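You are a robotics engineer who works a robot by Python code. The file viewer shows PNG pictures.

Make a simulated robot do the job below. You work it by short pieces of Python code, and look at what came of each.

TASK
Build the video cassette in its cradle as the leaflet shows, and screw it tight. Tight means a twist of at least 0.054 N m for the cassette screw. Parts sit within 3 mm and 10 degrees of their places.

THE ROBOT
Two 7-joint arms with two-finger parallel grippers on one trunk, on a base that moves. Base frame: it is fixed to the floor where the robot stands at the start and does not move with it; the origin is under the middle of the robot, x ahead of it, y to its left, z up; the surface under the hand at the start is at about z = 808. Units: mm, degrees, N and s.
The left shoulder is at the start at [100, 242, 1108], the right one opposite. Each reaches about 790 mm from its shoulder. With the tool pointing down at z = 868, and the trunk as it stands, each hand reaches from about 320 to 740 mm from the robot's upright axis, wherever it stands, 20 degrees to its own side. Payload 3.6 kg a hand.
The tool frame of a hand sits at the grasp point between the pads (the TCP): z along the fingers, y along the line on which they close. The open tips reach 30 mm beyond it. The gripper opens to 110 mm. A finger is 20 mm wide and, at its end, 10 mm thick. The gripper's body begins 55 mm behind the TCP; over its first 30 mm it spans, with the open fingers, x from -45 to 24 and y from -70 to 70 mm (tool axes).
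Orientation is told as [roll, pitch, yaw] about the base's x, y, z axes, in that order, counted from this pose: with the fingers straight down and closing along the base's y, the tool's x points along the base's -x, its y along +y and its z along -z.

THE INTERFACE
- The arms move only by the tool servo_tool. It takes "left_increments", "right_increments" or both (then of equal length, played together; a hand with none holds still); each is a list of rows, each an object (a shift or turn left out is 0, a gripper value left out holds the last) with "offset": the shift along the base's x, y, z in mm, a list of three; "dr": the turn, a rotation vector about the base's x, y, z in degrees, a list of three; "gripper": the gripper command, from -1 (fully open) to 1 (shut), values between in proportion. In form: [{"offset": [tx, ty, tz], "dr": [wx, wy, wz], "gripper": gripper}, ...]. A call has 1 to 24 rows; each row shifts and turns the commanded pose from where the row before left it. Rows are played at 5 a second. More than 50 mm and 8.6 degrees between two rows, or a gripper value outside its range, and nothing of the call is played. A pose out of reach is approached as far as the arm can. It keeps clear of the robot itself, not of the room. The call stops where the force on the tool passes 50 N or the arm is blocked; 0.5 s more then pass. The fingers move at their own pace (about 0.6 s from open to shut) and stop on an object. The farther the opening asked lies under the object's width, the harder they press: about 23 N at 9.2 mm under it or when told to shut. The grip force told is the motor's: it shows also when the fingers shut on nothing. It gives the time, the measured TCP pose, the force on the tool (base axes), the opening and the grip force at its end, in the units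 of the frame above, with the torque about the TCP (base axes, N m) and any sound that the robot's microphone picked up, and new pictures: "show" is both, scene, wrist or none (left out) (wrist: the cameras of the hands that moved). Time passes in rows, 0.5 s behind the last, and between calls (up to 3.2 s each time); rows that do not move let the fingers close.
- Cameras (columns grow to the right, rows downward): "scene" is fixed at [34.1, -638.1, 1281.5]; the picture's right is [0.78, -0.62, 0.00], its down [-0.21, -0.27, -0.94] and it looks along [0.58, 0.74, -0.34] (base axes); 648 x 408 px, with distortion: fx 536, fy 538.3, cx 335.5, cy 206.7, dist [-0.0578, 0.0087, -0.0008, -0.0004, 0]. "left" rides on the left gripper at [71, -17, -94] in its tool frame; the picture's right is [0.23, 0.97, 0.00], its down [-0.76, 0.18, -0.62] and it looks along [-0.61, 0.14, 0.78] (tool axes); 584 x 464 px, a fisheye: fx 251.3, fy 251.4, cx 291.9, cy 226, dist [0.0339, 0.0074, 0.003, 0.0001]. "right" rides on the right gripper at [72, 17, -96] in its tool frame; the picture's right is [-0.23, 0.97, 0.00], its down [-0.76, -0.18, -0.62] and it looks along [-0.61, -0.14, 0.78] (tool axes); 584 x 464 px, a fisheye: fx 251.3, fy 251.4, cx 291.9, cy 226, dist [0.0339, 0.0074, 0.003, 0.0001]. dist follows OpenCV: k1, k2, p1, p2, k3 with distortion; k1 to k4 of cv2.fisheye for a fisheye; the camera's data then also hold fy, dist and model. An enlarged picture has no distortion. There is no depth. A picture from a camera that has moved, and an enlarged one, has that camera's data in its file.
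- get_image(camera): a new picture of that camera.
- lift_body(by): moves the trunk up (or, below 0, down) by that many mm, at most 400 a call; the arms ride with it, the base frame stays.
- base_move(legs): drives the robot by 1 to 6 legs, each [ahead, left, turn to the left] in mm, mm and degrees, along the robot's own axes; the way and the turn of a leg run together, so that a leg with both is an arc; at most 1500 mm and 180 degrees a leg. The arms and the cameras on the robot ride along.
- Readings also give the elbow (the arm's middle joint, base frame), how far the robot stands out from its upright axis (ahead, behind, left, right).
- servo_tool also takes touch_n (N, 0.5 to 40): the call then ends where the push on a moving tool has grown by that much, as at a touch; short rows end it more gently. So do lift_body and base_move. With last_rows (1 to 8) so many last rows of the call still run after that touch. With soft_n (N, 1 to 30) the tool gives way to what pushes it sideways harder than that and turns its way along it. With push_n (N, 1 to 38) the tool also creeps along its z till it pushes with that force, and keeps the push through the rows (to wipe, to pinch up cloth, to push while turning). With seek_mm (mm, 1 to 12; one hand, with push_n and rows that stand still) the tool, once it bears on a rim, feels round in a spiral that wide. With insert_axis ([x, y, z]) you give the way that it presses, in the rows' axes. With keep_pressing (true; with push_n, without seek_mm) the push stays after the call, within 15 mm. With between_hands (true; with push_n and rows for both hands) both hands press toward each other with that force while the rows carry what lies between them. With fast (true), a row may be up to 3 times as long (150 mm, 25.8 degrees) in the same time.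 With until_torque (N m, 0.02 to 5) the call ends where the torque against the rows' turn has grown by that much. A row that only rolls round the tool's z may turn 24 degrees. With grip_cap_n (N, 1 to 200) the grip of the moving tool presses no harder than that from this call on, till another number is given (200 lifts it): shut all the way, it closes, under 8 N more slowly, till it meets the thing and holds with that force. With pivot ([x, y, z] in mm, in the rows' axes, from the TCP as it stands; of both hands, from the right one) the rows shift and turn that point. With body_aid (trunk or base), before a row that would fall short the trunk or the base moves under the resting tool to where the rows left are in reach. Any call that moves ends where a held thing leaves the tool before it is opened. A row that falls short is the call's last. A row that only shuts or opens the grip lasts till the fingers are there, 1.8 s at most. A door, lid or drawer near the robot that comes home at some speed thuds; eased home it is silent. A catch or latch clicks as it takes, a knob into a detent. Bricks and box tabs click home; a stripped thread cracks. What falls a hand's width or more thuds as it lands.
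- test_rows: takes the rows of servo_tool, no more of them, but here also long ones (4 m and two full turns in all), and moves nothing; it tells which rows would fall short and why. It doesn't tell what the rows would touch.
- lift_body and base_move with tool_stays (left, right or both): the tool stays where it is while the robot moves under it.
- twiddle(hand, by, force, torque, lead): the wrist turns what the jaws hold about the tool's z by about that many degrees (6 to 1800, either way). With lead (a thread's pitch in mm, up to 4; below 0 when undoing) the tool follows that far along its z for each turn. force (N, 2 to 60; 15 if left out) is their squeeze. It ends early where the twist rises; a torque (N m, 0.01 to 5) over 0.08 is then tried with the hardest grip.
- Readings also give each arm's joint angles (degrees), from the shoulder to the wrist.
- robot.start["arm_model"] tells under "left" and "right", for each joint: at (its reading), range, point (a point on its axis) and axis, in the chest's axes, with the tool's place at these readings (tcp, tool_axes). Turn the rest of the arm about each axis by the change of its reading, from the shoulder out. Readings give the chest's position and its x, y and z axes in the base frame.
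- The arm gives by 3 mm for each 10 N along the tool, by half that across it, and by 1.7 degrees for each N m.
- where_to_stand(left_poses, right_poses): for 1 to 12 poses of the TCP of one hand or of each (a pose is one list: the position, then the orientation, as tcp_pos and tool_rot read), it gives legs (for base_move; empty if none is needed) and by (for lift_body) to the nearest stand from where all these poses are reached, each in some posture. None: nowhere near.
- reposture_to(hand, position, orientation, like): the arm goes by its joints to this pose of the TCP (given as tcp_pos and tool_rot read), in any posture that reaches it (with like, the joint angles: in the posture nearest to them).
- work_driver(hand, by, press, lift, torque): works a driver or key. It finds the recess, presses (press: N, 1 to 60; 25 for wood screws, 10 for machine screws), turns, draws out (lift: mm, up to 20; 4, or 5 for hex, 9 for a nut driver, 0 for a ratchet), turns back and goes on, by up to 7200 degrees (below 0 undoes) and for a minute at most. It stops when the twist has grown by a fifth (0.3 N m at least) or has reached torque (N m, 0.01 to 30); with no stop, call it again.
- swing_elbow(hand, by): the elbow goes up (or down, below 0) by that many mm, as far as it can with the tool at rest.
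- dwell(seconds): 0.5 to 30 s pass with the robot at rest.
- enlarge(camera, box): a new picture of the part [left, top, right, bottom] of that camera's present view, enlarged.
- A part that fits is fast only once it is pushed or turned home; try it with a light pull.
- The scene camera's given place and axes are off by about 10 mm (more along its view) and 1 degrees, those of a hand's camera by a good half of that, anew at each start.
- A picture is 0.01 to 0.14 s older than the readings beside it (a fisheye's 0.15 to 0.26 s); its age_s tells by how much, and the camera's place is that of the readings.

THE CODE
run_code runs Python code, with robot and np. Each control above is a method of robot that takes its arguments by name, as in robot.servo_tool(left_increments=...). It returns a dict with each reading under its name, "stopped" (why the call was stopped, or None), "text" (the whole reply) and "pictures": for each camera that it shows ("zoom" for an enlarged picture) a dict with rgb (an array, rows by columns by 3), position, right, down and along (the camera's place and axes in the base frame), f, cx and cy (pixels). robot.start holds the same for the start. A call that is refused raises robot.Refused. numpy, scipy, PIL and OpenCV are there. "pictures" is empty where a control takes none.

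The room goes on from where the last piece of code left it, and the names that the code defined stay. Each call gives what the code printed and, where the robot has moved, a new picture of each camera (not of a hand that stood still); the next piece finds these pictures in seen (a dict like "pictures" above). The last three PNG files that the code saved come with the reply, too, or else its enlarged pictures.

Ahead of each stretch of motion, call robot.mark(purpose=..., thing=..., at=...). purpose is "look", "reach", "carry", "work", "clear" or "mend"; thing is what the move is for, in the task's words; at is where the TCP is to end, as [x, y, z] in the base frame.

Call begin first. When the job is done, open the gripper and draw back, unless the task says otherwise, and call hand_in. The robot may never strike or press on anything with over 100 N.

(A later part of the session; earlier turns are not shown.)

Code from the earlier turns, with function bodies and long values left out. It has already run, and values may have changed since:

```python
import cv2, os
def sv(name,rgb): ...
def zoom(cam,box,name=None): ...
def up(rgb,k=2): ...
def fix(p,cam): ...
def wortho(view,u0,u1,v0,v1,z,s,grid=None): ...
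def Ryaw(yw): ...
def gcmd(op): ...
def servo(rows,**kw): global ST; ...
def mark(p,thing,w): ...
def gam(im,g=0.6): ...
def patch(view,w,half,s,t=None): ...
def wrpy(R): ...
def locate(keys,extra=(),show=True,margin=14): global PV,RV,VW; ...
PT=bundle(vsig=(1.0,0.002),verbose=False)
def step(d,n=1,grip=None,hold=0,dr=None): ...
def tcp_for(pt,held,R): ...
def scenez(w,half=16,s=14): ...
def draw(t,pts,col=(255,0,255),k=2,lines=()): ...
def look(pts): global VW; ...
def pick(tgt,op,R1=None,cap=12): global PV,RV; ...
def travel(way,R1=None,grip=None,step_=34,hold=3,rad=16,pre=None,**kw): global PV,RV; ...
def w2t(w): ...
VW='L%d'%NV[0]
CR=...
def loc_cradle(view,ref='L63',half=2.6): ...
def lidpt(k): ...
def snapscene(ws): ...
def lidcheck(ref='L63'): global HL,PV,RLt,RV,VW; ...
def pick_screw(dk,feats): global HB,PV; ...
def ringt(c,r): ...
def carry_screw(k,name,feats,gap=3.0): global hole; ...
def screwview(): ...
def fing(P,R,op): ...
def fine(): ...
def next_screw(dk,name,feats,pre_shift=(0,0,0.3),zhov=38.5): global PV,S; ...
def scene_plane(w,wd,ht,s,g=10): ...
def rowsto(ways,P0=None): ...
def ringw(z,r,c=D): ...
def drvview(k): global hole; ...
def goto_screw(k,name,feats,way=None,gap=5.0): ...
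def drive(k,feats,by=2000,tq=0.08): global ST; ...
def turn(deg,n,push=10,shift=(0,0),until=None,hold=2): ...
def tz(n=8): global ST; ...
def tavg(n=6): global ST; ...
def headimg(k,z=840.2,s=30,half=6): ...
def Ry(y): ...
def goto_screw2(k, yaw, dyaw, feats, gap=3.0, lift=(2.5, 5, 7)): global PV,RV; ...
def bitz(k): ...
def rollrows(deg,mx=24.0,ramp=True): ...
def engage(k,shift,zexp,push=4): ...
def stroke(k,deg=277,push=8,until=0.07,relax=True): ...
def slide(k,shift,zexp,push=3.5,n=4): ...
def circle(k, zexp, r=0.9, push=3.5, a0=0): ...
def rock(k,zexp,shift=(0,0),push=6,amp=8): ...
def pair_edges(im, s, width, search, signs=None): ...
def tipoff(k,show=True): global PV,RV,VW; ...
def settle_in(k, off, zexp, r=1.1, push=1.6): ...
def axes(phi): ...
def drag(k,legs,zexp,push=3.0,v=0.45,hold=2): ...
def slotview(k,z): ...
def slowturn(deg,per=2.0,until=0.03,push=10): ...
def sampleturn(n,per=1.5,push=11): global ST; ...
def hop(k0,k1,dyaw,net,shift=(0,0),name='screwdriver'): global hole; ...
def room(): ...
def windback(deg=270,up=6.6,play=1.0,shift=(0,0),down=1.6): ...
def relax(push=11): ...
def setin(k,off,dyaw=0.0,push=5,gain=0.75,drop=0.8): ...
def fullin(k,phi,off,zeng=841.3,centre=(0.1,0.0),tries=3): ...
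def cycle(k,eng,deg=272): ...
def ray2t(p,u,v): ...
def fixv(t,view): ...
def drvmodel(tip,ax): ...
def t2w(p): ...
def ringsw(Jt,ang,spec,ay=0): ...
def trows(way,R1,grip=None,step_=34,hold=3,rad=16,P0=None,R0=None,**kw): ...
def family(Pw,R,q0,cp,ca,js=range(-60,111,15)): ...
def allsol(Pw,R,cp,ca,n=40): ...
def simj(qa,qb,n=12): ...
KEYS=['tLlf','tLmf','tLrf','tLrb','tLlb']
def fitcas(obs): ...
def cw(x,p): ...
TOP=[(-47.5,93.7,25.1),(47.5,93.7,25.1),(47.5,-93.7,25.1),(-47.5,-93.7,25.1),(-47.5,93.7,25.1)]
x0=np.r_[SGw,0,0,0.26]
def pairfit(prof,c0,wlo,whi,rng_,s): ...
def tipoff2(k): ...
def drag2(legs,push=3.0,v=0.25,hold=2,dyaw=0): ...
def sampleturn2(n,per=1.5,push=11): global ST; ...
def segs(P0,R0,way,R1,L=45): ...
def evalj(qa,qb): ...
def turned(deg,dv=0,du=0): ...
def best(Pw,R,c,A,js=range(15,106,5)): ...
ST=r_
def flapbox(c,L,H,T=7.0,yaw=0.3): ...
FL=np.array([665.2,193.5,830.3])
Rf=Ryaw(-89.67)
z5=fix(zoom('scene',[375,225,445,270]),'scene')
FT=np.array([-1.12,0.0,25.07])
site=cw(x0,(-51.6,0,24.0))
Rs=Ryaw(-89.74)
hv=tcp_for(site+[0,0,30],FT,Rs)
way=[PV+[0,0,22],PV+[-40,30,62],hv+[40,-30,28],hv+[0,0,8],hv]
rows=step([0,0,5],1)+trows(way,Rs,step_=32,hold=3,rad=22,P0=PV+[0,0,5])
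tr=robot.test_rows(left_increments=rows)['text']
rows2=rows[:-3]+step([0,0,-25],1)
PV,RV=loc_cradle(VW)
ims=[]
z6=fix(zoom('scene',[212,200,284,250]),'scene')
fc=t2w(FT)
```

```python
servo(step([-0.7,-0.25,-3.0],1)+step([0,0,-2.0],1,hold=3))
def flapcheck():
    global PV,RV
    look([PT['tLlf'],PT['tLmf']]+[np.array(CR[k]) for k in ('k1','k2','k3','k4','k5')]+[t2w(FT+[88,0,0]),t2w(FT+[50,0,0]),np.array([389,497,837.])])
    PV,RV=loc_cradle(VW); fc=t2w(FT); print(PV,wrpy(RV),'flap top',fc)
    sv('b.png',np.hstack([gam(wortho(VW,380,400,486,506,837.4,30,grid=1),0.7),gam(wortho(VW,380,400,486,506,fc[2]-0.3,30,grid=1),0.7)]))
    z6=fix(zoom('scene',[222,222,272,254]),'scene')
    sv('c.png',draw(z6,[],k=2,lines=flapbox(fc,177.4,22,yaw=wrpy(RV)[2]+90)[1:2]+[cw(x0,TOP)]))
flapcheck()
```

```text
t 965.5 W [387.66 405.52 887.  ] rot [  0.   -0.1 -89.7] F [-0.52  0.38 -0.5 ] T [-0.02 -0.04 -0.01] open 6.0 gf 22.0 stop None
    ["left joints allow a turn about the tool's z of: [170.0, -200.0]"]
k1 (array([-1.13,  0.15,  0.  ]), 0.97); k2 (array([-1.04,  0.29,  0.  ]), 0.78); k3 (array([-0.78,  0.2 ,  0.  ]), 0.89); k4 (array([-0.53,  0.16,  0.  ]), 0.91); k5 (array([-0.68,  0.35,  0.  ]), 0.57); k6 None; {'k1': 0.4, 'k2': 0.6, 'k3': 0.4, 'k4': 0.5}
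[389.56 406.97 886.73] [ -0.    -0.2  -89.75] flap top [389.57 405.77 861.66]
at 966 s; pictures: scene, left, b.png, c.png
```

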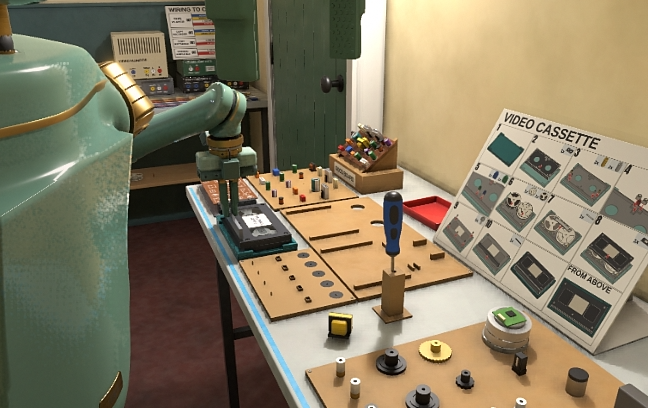

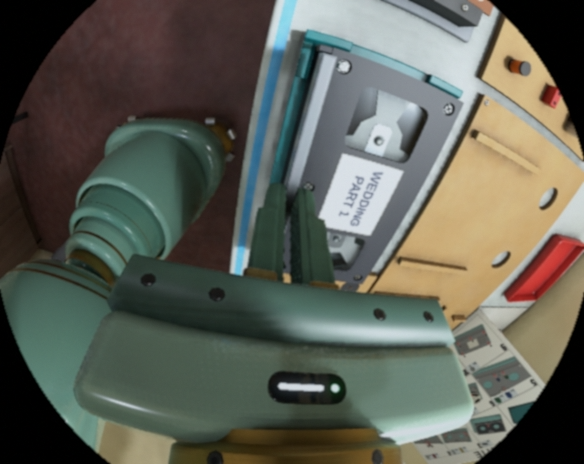

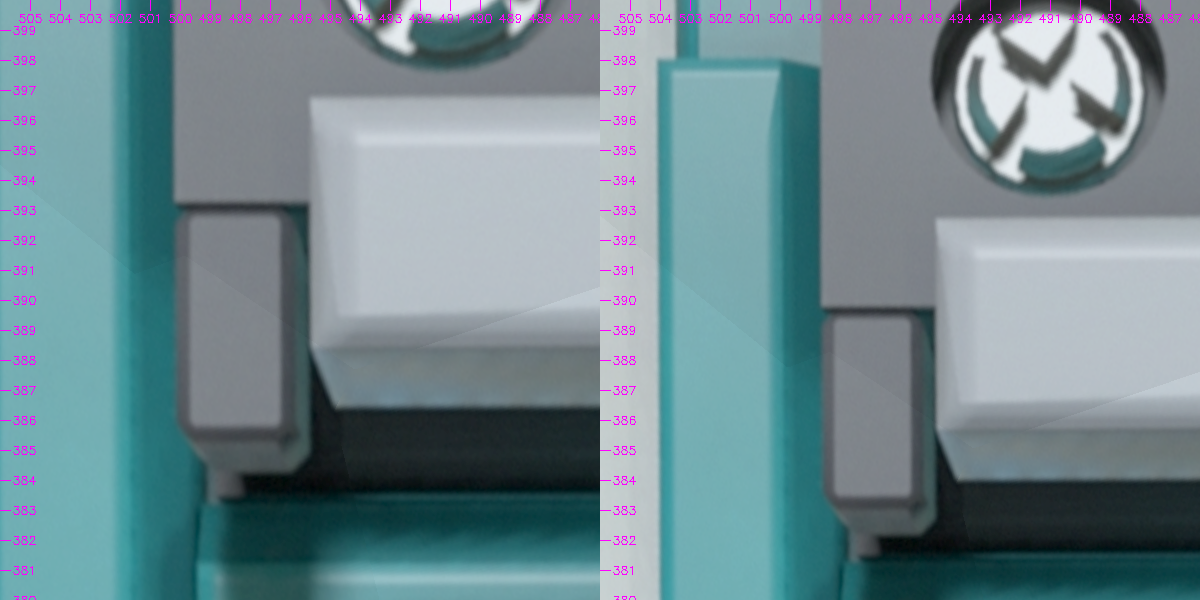

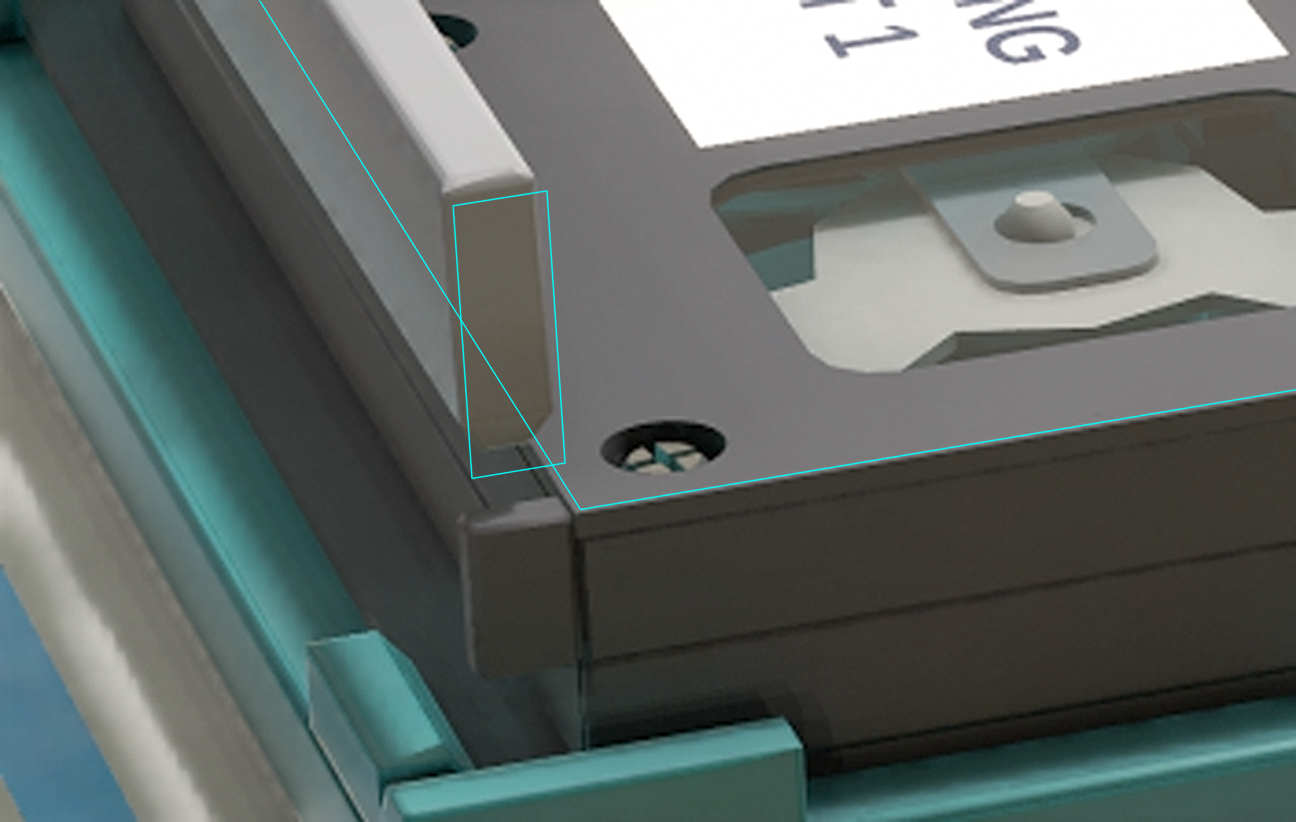

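```python
rows=step([-0.15,0.6,-0.8],1)+step([0,0,-6],3)+step([0,0,-9.5],3)+step([0,0,-1.7],1,hold=3)
servo(rows,touch_n=3)
if ST['stopped']: robot.dwell(seconds=0.5)
flapcheck()
sv('a.png',scenez(np.array([395,407,840.]),half=22,s=14))
```

```text
t 967.9 W [387.45 408.67 868.9 ] rot [  0.   -0.1 -89.7] F [ 0.25 -0.55  0.  ] T [0.03 0.02 0.  ] open 6.0 gf 22.3 stop None
    ["left joints allow a turn about the tool's z of: [160.0, -200.0]"]
k1 (array([0.1, 0.7, 0. ]), 0.96); k2 (array([0.05, 0.83, 0.  ]), 0.77); k3 (array([0.12, 0.61, 0.  ]), 0.89); k4 (array([0.24, 0.56, 0.  ]), 0.9); k5 (array([-0.07,  0.62,  0.  ]), 0.53); k6 None; {'k1': 0.4, 'k2': 1.0, 'k3': 0.4, 'k4': 0.5}
[389.13 408.39 868.14] [ -0.06  -0.09 -89.73] flap top [389.11 407.23 843.07]
at 968 s; pictures: scene, left, b.png, c.png, a.png
```

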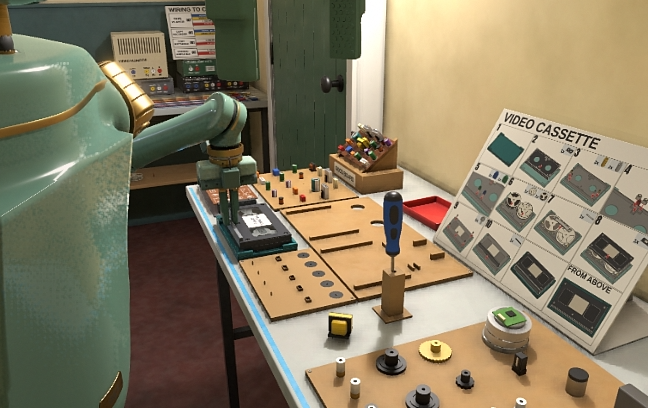

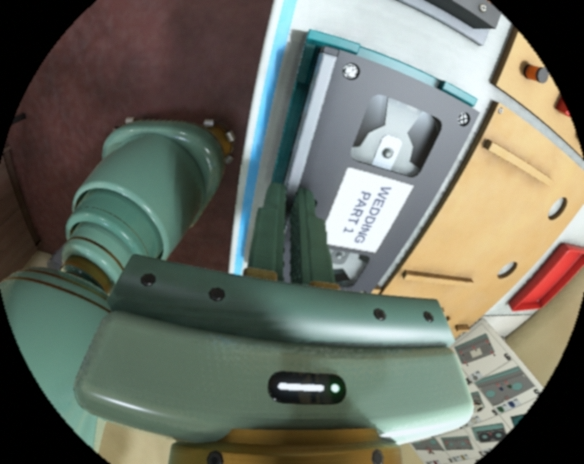

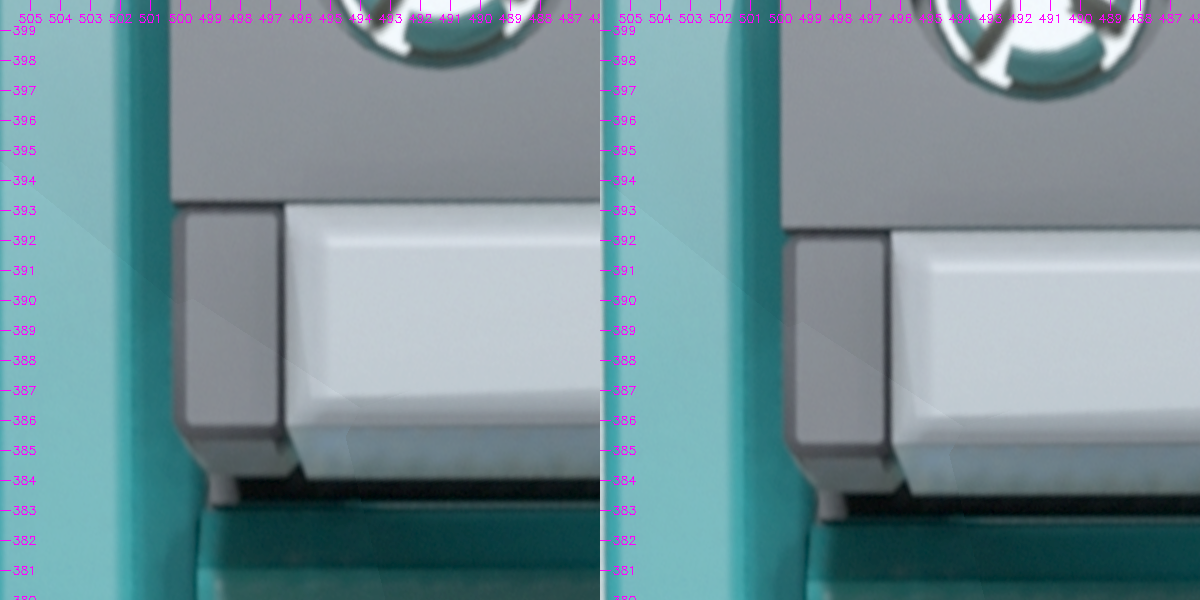

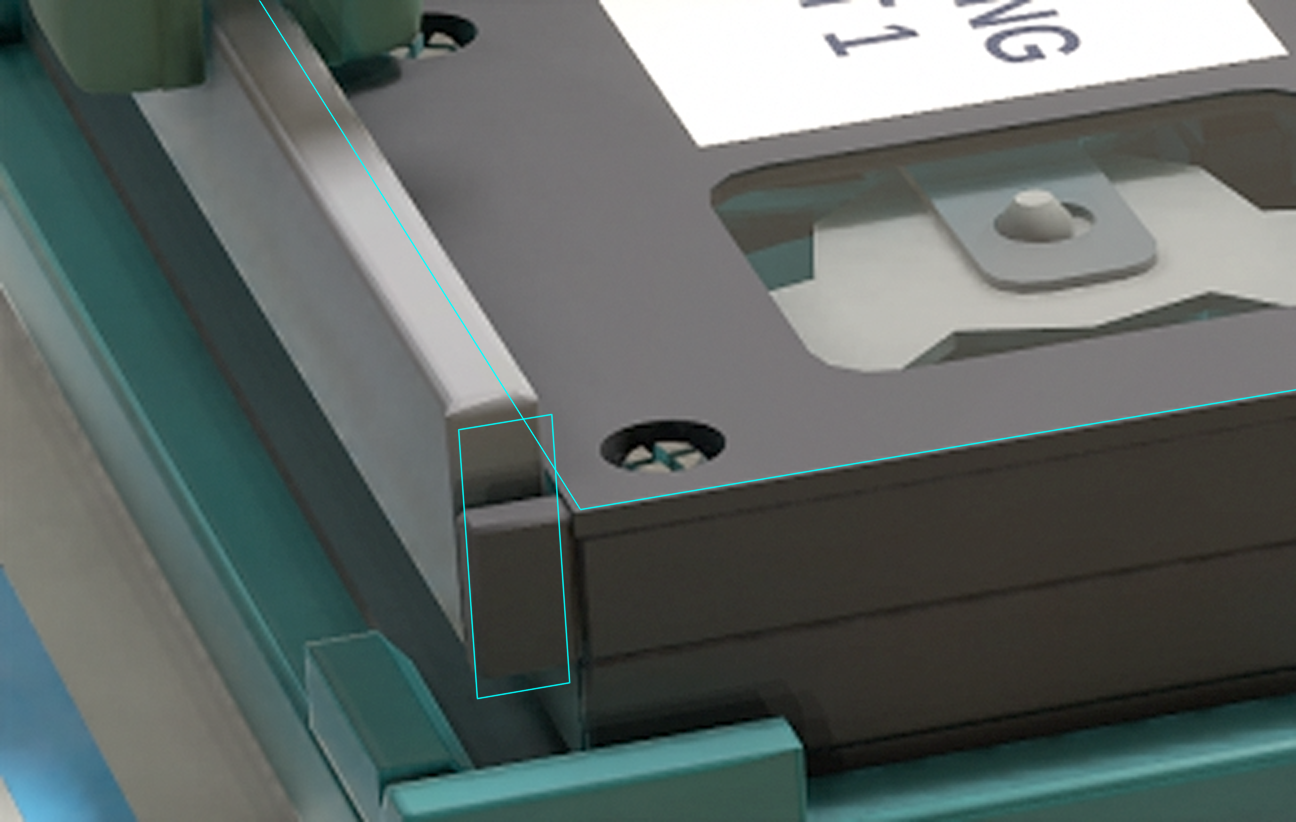

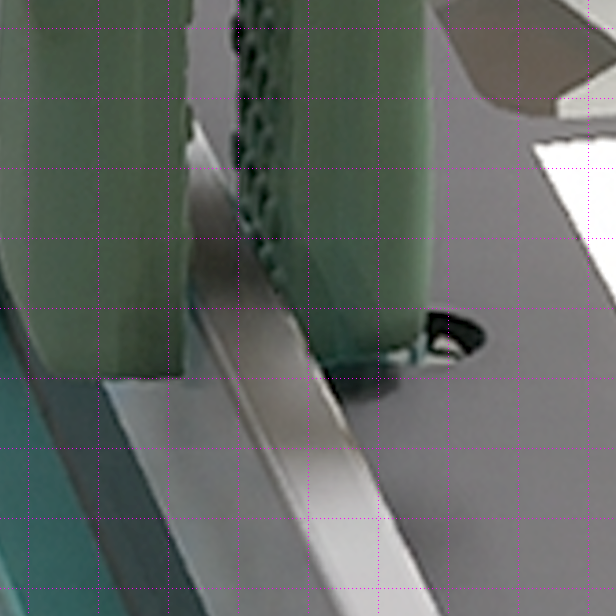

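```python
servo(step([0.1,-0.2,-1.4],1,hold=1),touch_n=3)
servo([{'gripper':gcmd(11)}]+step([0,0,0],2))
flapcheck()
sv('a.png',up(gam(zoom('scene',[212,200,284,250])['rgb'],0.7),2))
```

```text
t 968.5 W [388.15 406.78 867.4 ] rot [  0.   -0.1 -89.7] F [-0.07 -0.12 -0.4 ] T [-0.01 -0.   -0.02] open 6.0 gf 22.2 stop None
    ["left joints allow a turn about the tool's z of: [160.0, -200.0]"]
t 969.5 W [388.19 407.42 868.1 ] rot [  0.   -0.1 -89.7] F [-0.02 -0.32  0.1 ] T [ 0.   -0.01 -0.02] open 10.8 gf 0.1 stop None
    ["left joints allow a turn about the tool's z of: [160.0, -200.0]"]
k1 (array([-0.97,  0.65,  0.  ]), 0.96); k2 (array([-0.92,  0.78,  0.  ]), 0.78); k3 (array([-0.66,  0.58,  0.  ]), 0.91); k4 (array([-0.47,  0.56,  0.  ]), 0.91); k5 (array([-0.8 ,  0.71,  0.  ]), 0.55); k6 None; {'k1': 0.4, 'k2': 0.9, 'k3': 0.4, 'k4': 0.3}
[389.53 407.35 867.31] [ -0.11  -0.17 -89.76] flap top [389.49 406.15 842.24]
at 970 s; pictures: scene, left, b.png, c.png, a.png
```

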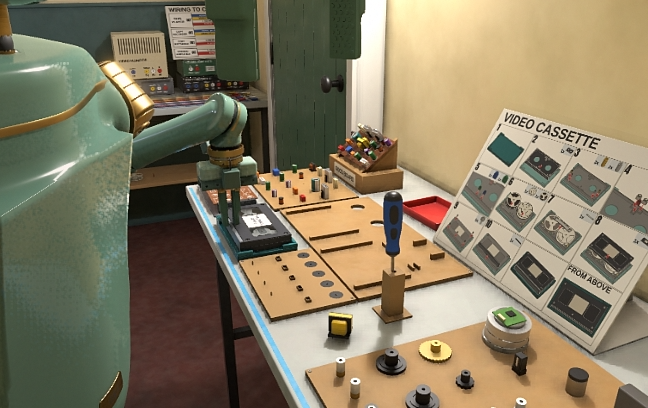

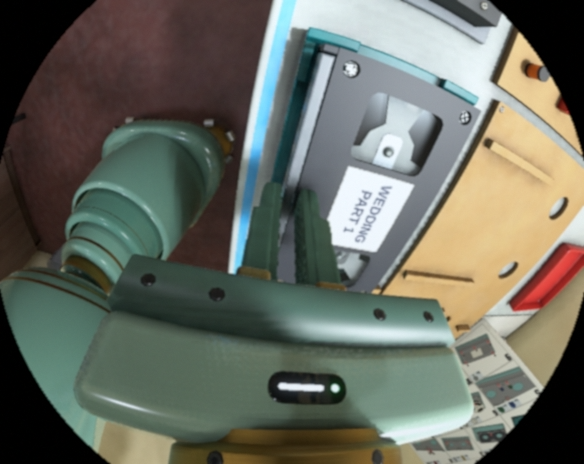

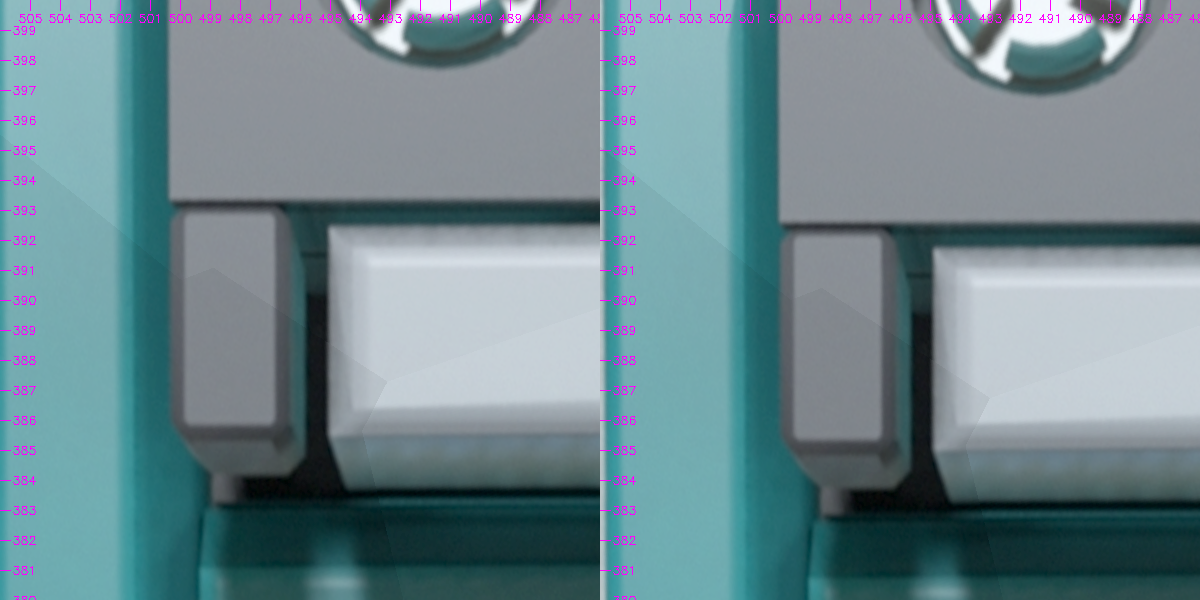

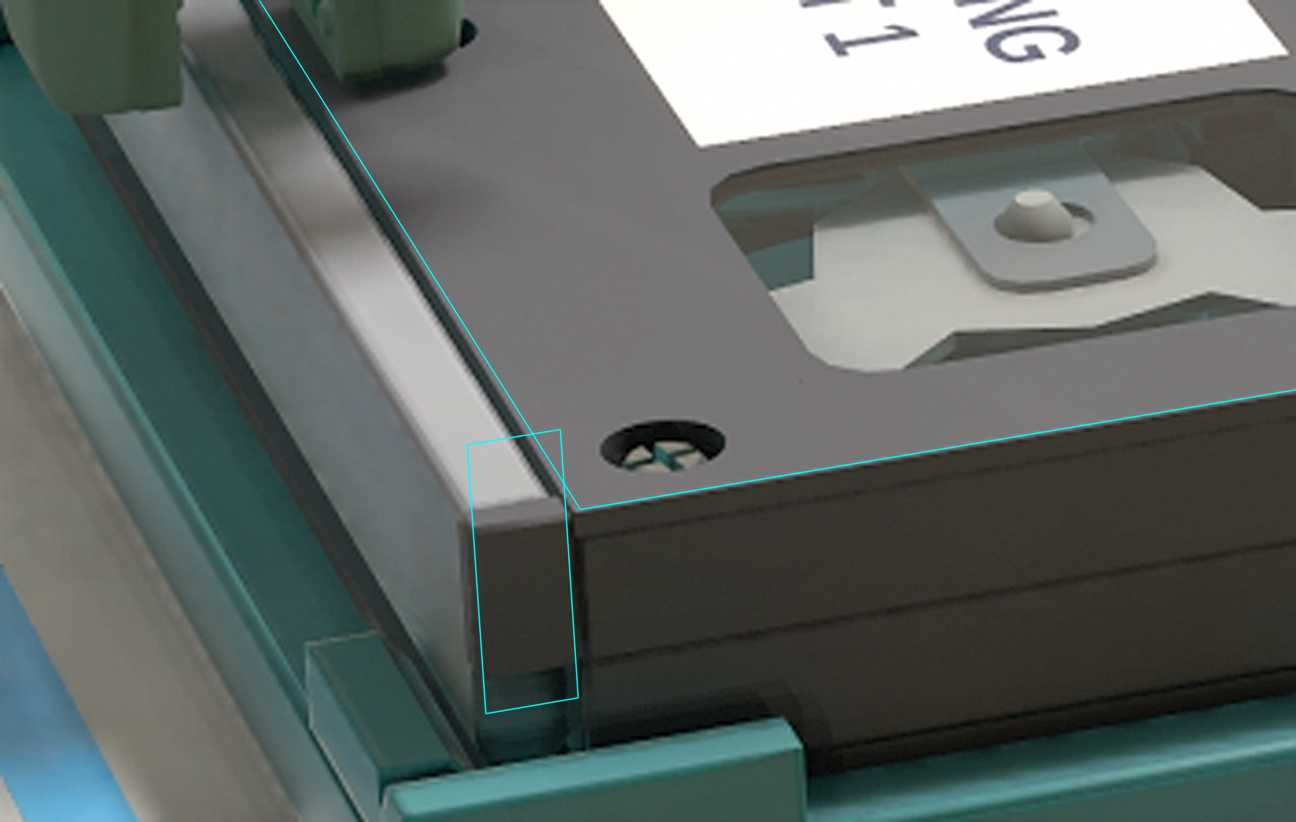

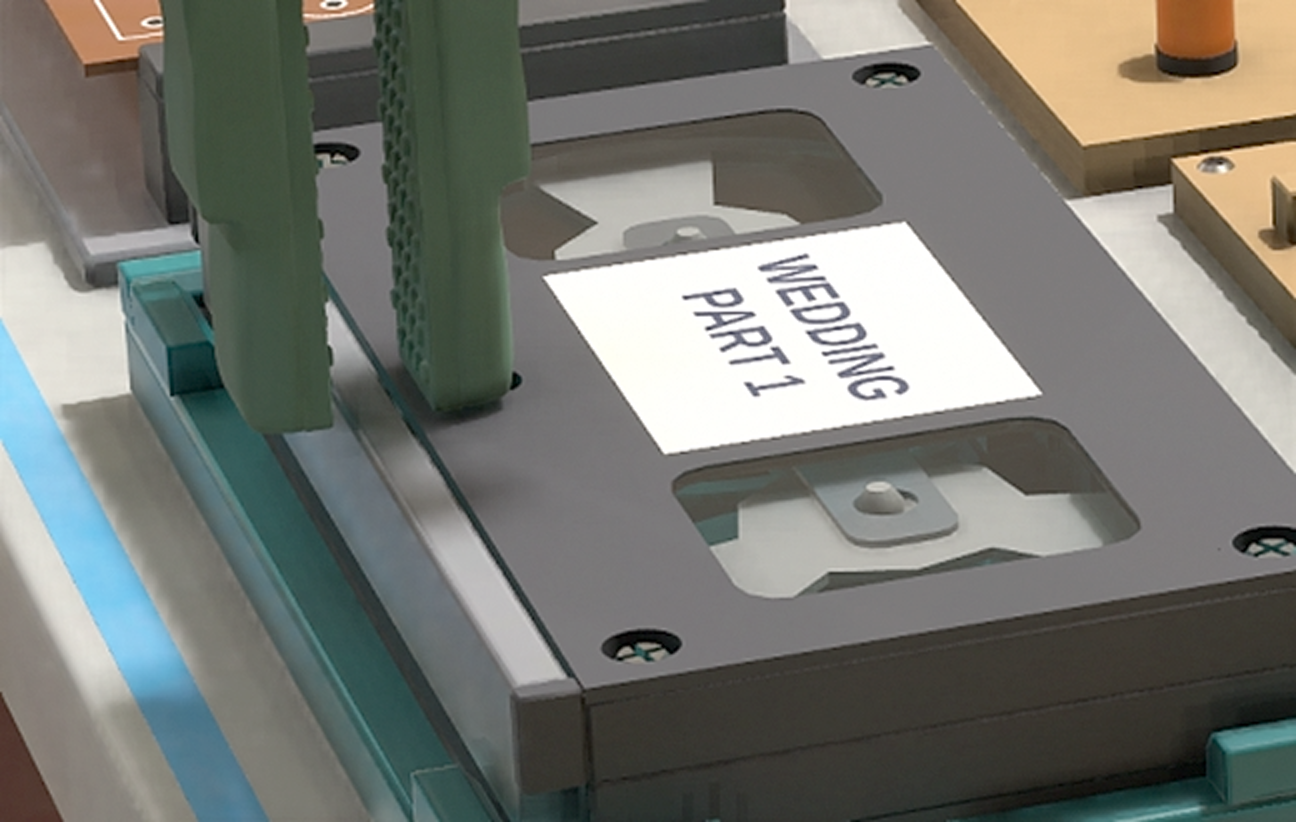

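```python
x1=np.array([440.65+0.1,406.9,812.32,0,0,0.1])
fcS=cw(x1,(-51.7,0,24.0))
z6=fix(zoom('scene',[218,218,262,256]),'scene')
LED=[cw(x1,[(-55.5,93.7,2),(-55.5,-93.7,2)]),cw(x1,[(-55.5,93.7,0),(-55.5,-93.7,0)])]
A=draw(z6,[],k=2,lines=flapbox(fcS,177.4,22,yaw=0.1)+[cw(x1,TOP)]+LED); B=up(gam(z6['rgb'],0.6),2)
sv('a.png',np.hstack([A[:,200:900],B[:,200:900]]))
sv('b.png',gam(wortho(VW,372,402,430,510,815,14,grid=5),0.6))
```

```text
at 970 s; pictures: a.png, b.png
```

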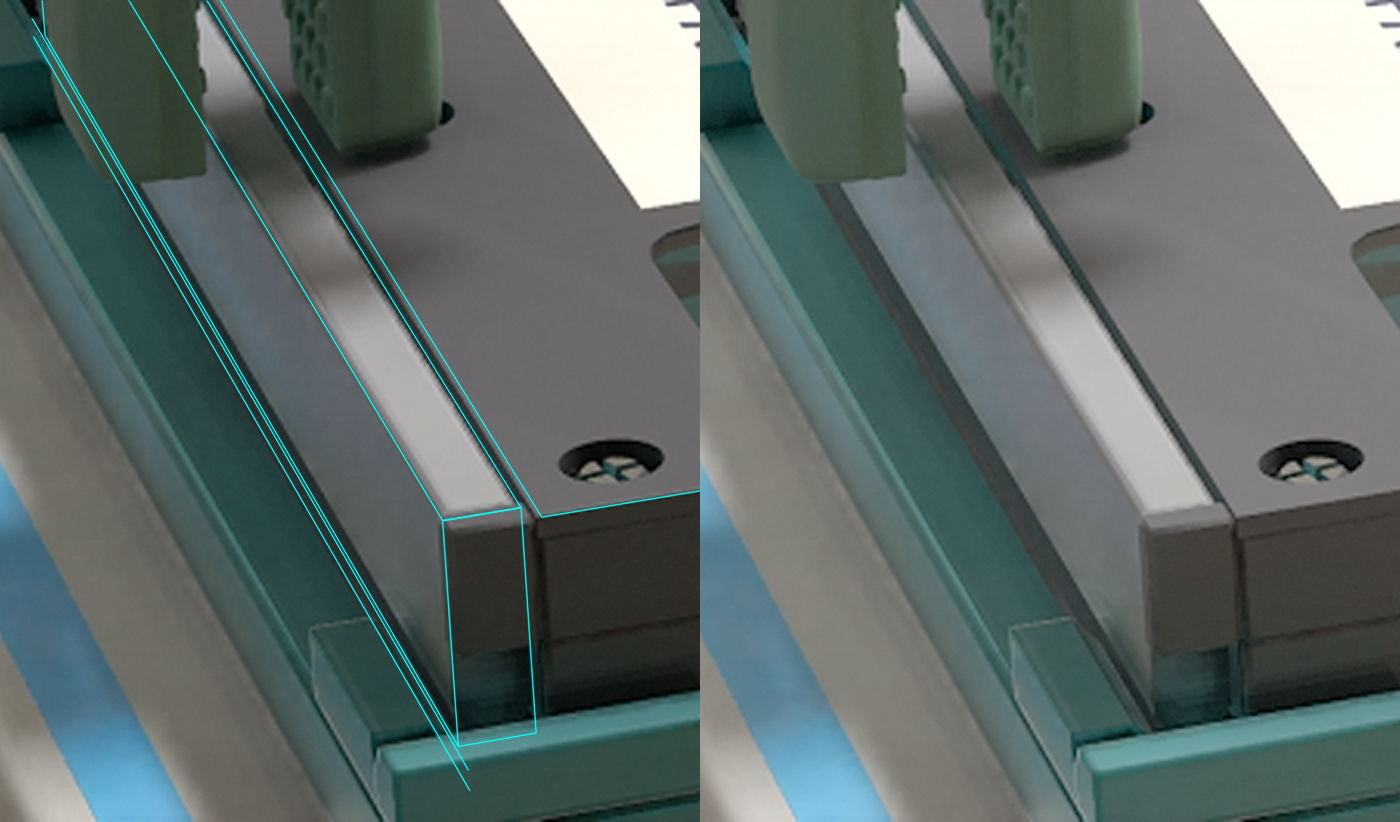

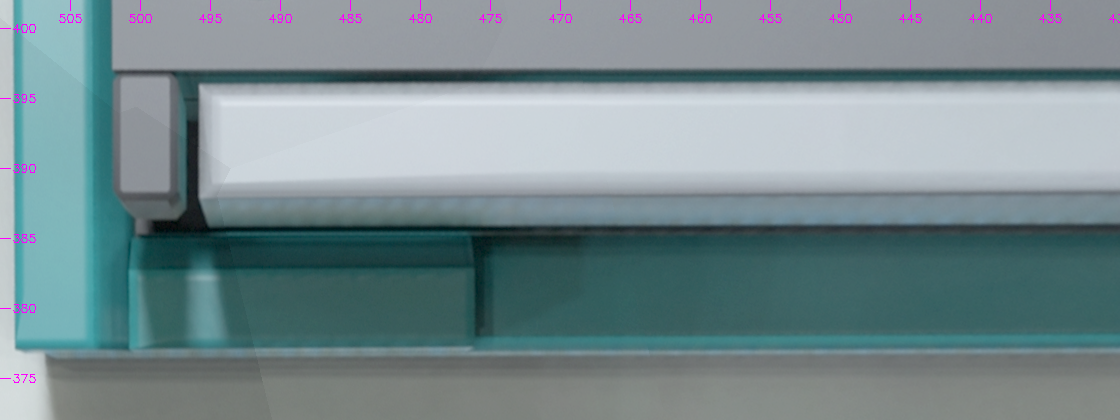

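```python
tgp=np.array([443.5,407.2,836.3+30])
mark('work','flap',tgp)
rows=step([0,0,4],1)+trows([tgp+[-8,0,7],tgp+[0,0,4.5]],Rs,grip=gcmd(104),step_=22,hold=3,P0=PV+[0,0,4])
tr=robot.test_rows(left_increments=rows)['text']; print(tr); assert 'every row' in tr
servo(rows)
look([np.array(CR[k]) for k in ('k1','k2','k3','k4','k5')]+[np.array([389,410,838.]),PT['tLmf'],PT['tLlf']]); PV,RV=loc_cradle(VW); print(PV,wrpy(RV),'front pad face',t2w([0,-ST['left_opening']/2,30]))
z6=fix(zoom('scene',[212,200,284,250]),'scene'); sv('a.png',draw(z6,[t2w([-10,-ST['left_opening']/2,30])],k=2))
```

```text
every row is in reach
t 971.6 W [441.11 406.49 872.2 ] rot [  0.4   0.1 -89.7] F [ 0.26  0.17 -0.1 ] T [-0.02 -0.01  0.  ] open 103.7 gf 0.1 stop None
    ["left joints allow a turn about the tool's z of: [170.0, -200.0]"]
k1 (array([-0.47, -0.17,  0.  ]), 0.99); k2 (array([-0.37, -0.2 ,  0.  ]), 0.97); k3 (array([-0.31, -0.25,  0.  ]), 0.99); k4 (array([-0.23, -0.27,  0.  ]), 0.99); k5 (array([-0.3 , -0.13,  0.  ]), 0.63); k6 None; {'k1': 0.2, 'k2': 0.3, 'k3': 0.3, 'k4': 0.5, 'k5': 0.6}
[443.3  406.79 871.04] [  0.34   0.25 -89.73] front pad face [391.63 406.68 840.74]
at 972 s; pictures: scene, left, a.png
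```

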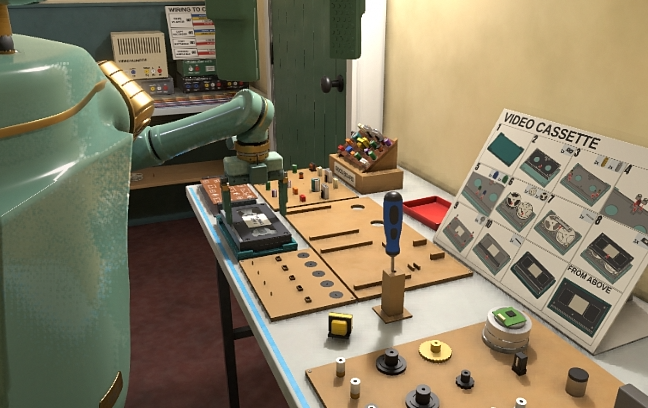

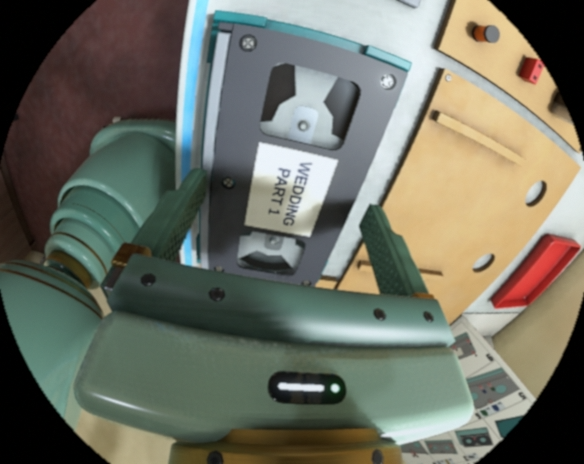

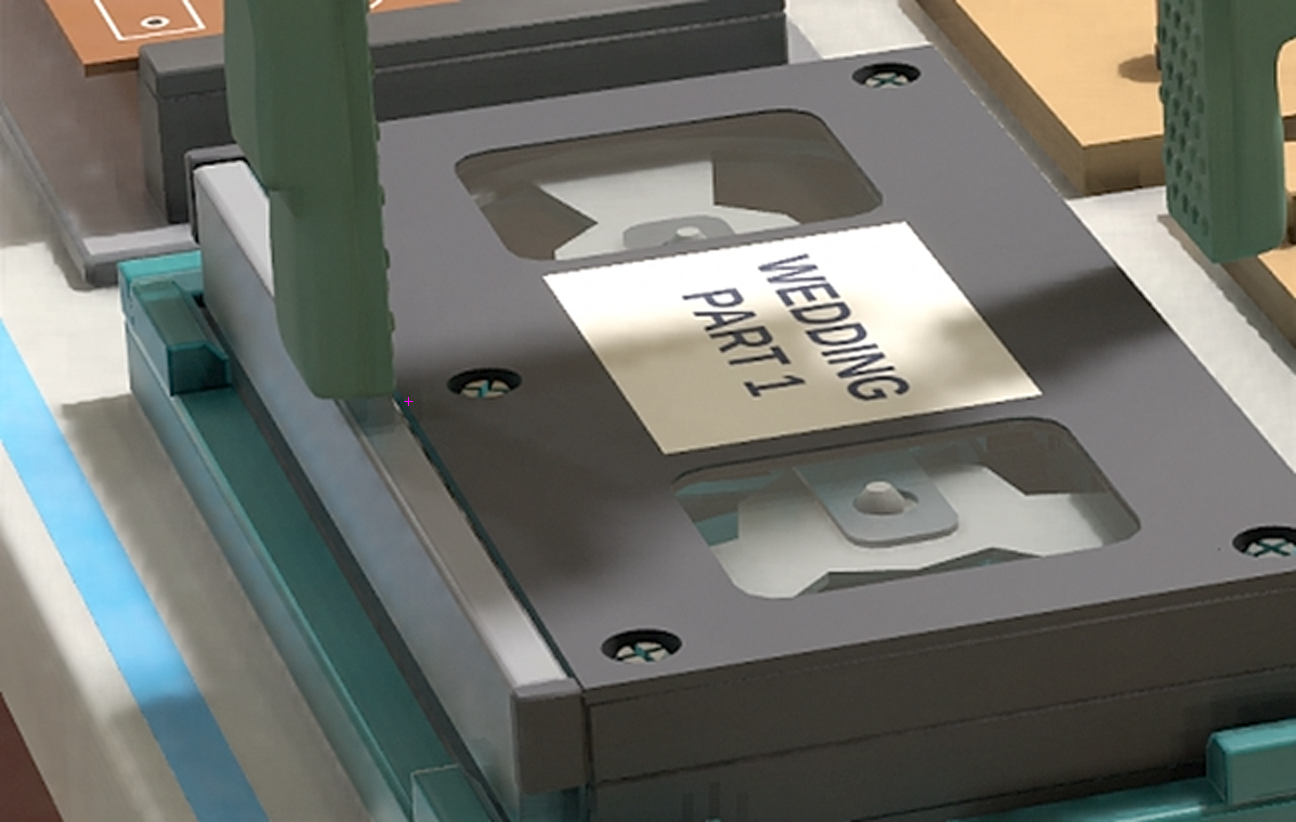

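```python
servo(step([0.9,0,-3.0],1)+step([0.6,0,-6.0],6,hold=1),touch_n=10)
z6=fix(zoom('scene',[212,200,284,250]),'scene'); sv('a.png',draw(z6,[],k=2))
```

```text
t 973.5 W [443.29 408.42 866.3 ] rot [  0.    0.2 -89.8] F [0.81 1.25 2.4 ] T [ 0.03  0.14 -0.08] open 103.8 gf 0.1 stop stopped in row 7 (left hand): the force on the tool changed by as much as was asked; the commanded pose now lies on the row's line, as far along as the tool got
    ["left joints allow a turn about the tool's z of: [170.0, -200.0]", 'heard: snap', "stopped in row 7 (left hand): the force on the tool changed by as much as was asked; the commanded pose now lies on the row's line, as far along as the tool got"]
at 974 s; pictures: scene, left, a.png
```

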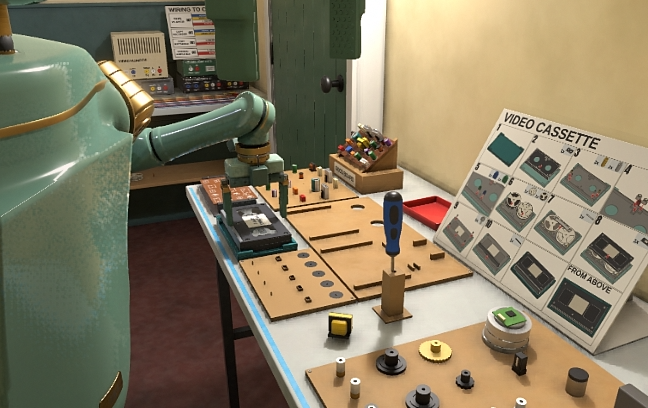

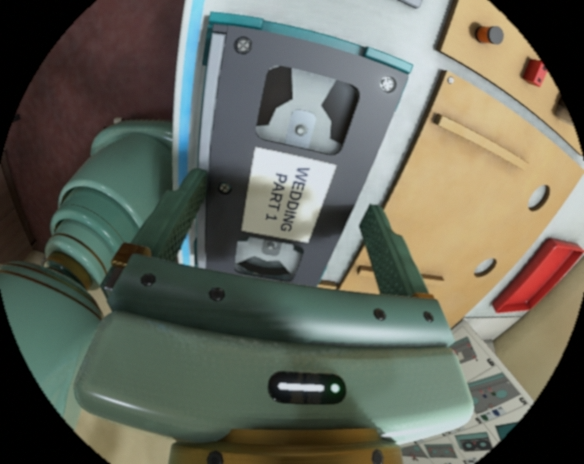

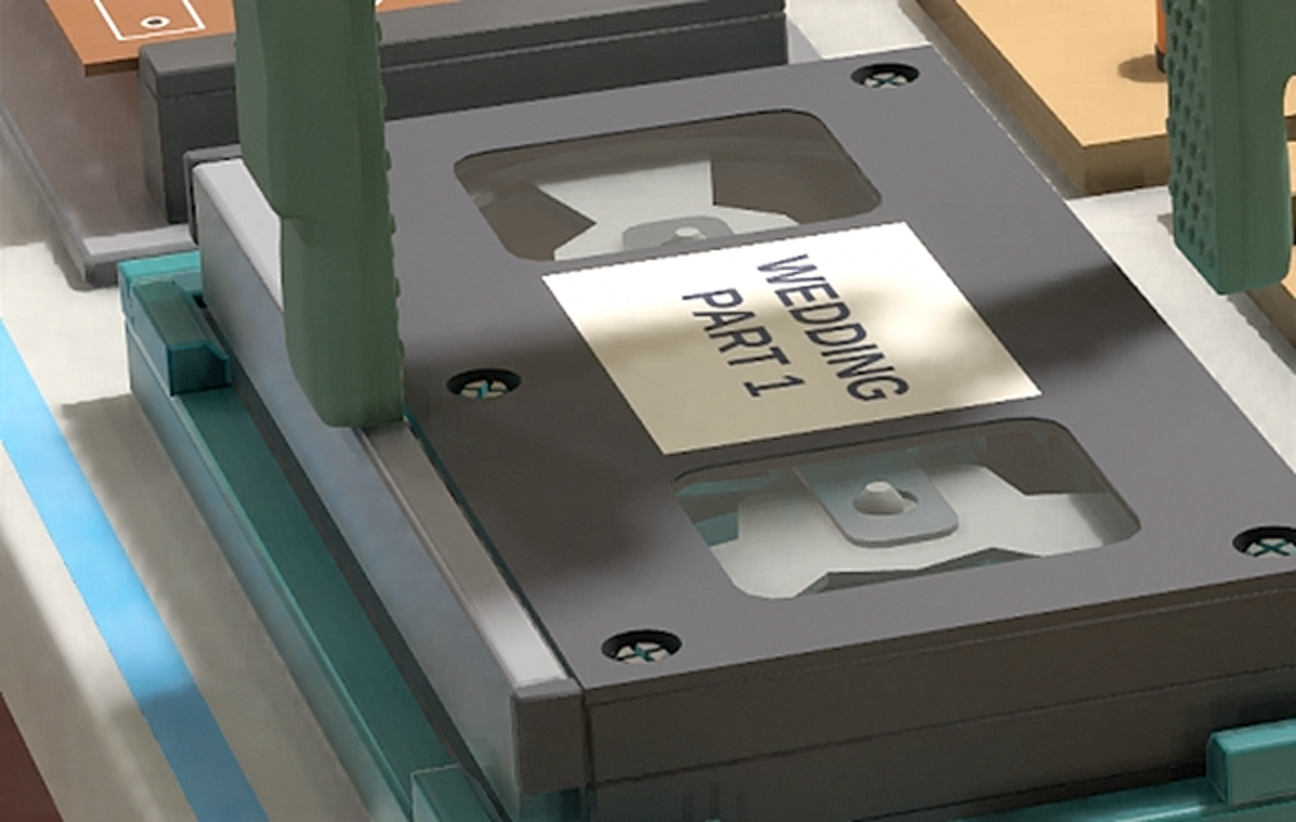

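```python
PV=np.array([444.5,407.3,865.8]); RV=Rs
mark('clear','flap',[430,400,990])
travel([PV+[0,0,30],[430,400,990]],None,grip=-1,step_=34,hold=3,gat=2)
look([PT[k] for k in KEYS]+[np.array(v) for v in CR.values()]+[np.array([441,452,835.]),np.array([441,362,835.]),np.array([389,407,836.]),np.array([389,320,836.]),np.array([497,305,819.]),np.array([470,407,837.])])
PV,RV=loc_cradle(VW)
im=gam(wortho(VW,370,505,298,516,836.5,5.5,grid=10),0.7).copy()
for p in ([441.4,452.3],[441.9,362.3]): cv2.drawMarker(im,(int((516-p[1])*5.5),int((505-p[0])*5.5)),(0,255,0),cv2.MARKER_CROSS,12,1)
sv('a.png',im)
z6=fix(zoom('scene',[205,192,305,262]),'scene'); sv('b.png',draw(z6,[],k=2))
```

```text
t 975.6 W [428.74 399.68 991.4 ] rot [  0.2   0.2 -89.7] F [ 0.52  0.76 -0.4 ] T [ 0.01  0.01 -0.02] open 109.8 gf 0.1 stop None
    ["left joints allow a turn about the tool's z of: [180.0, -180.0]"]
   aim [430. 400. 990.]
k1 (array([-0.25,  1.21,  0.  ]), 0.97); k2 (array([-0.15,  1.19,  0.  ]), 0.94); k3 (array([-0.18,  1.13,  0.  ]), 0.89); k4 (array([-0.02,  1.  ,  0.  ]), 0.93); k5 (array([1.34, 1.04, 0.  ]), 0.55); k6 (array([0.09, 0.94, 0.  ]), 0.71); {'k1': 0.5, 'k2': 0.2, 'k3': 0.4, 'k4': 0.7, 'k6': 0.5}
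at 976 s; pictures: scene, left, a.png, b.png
```

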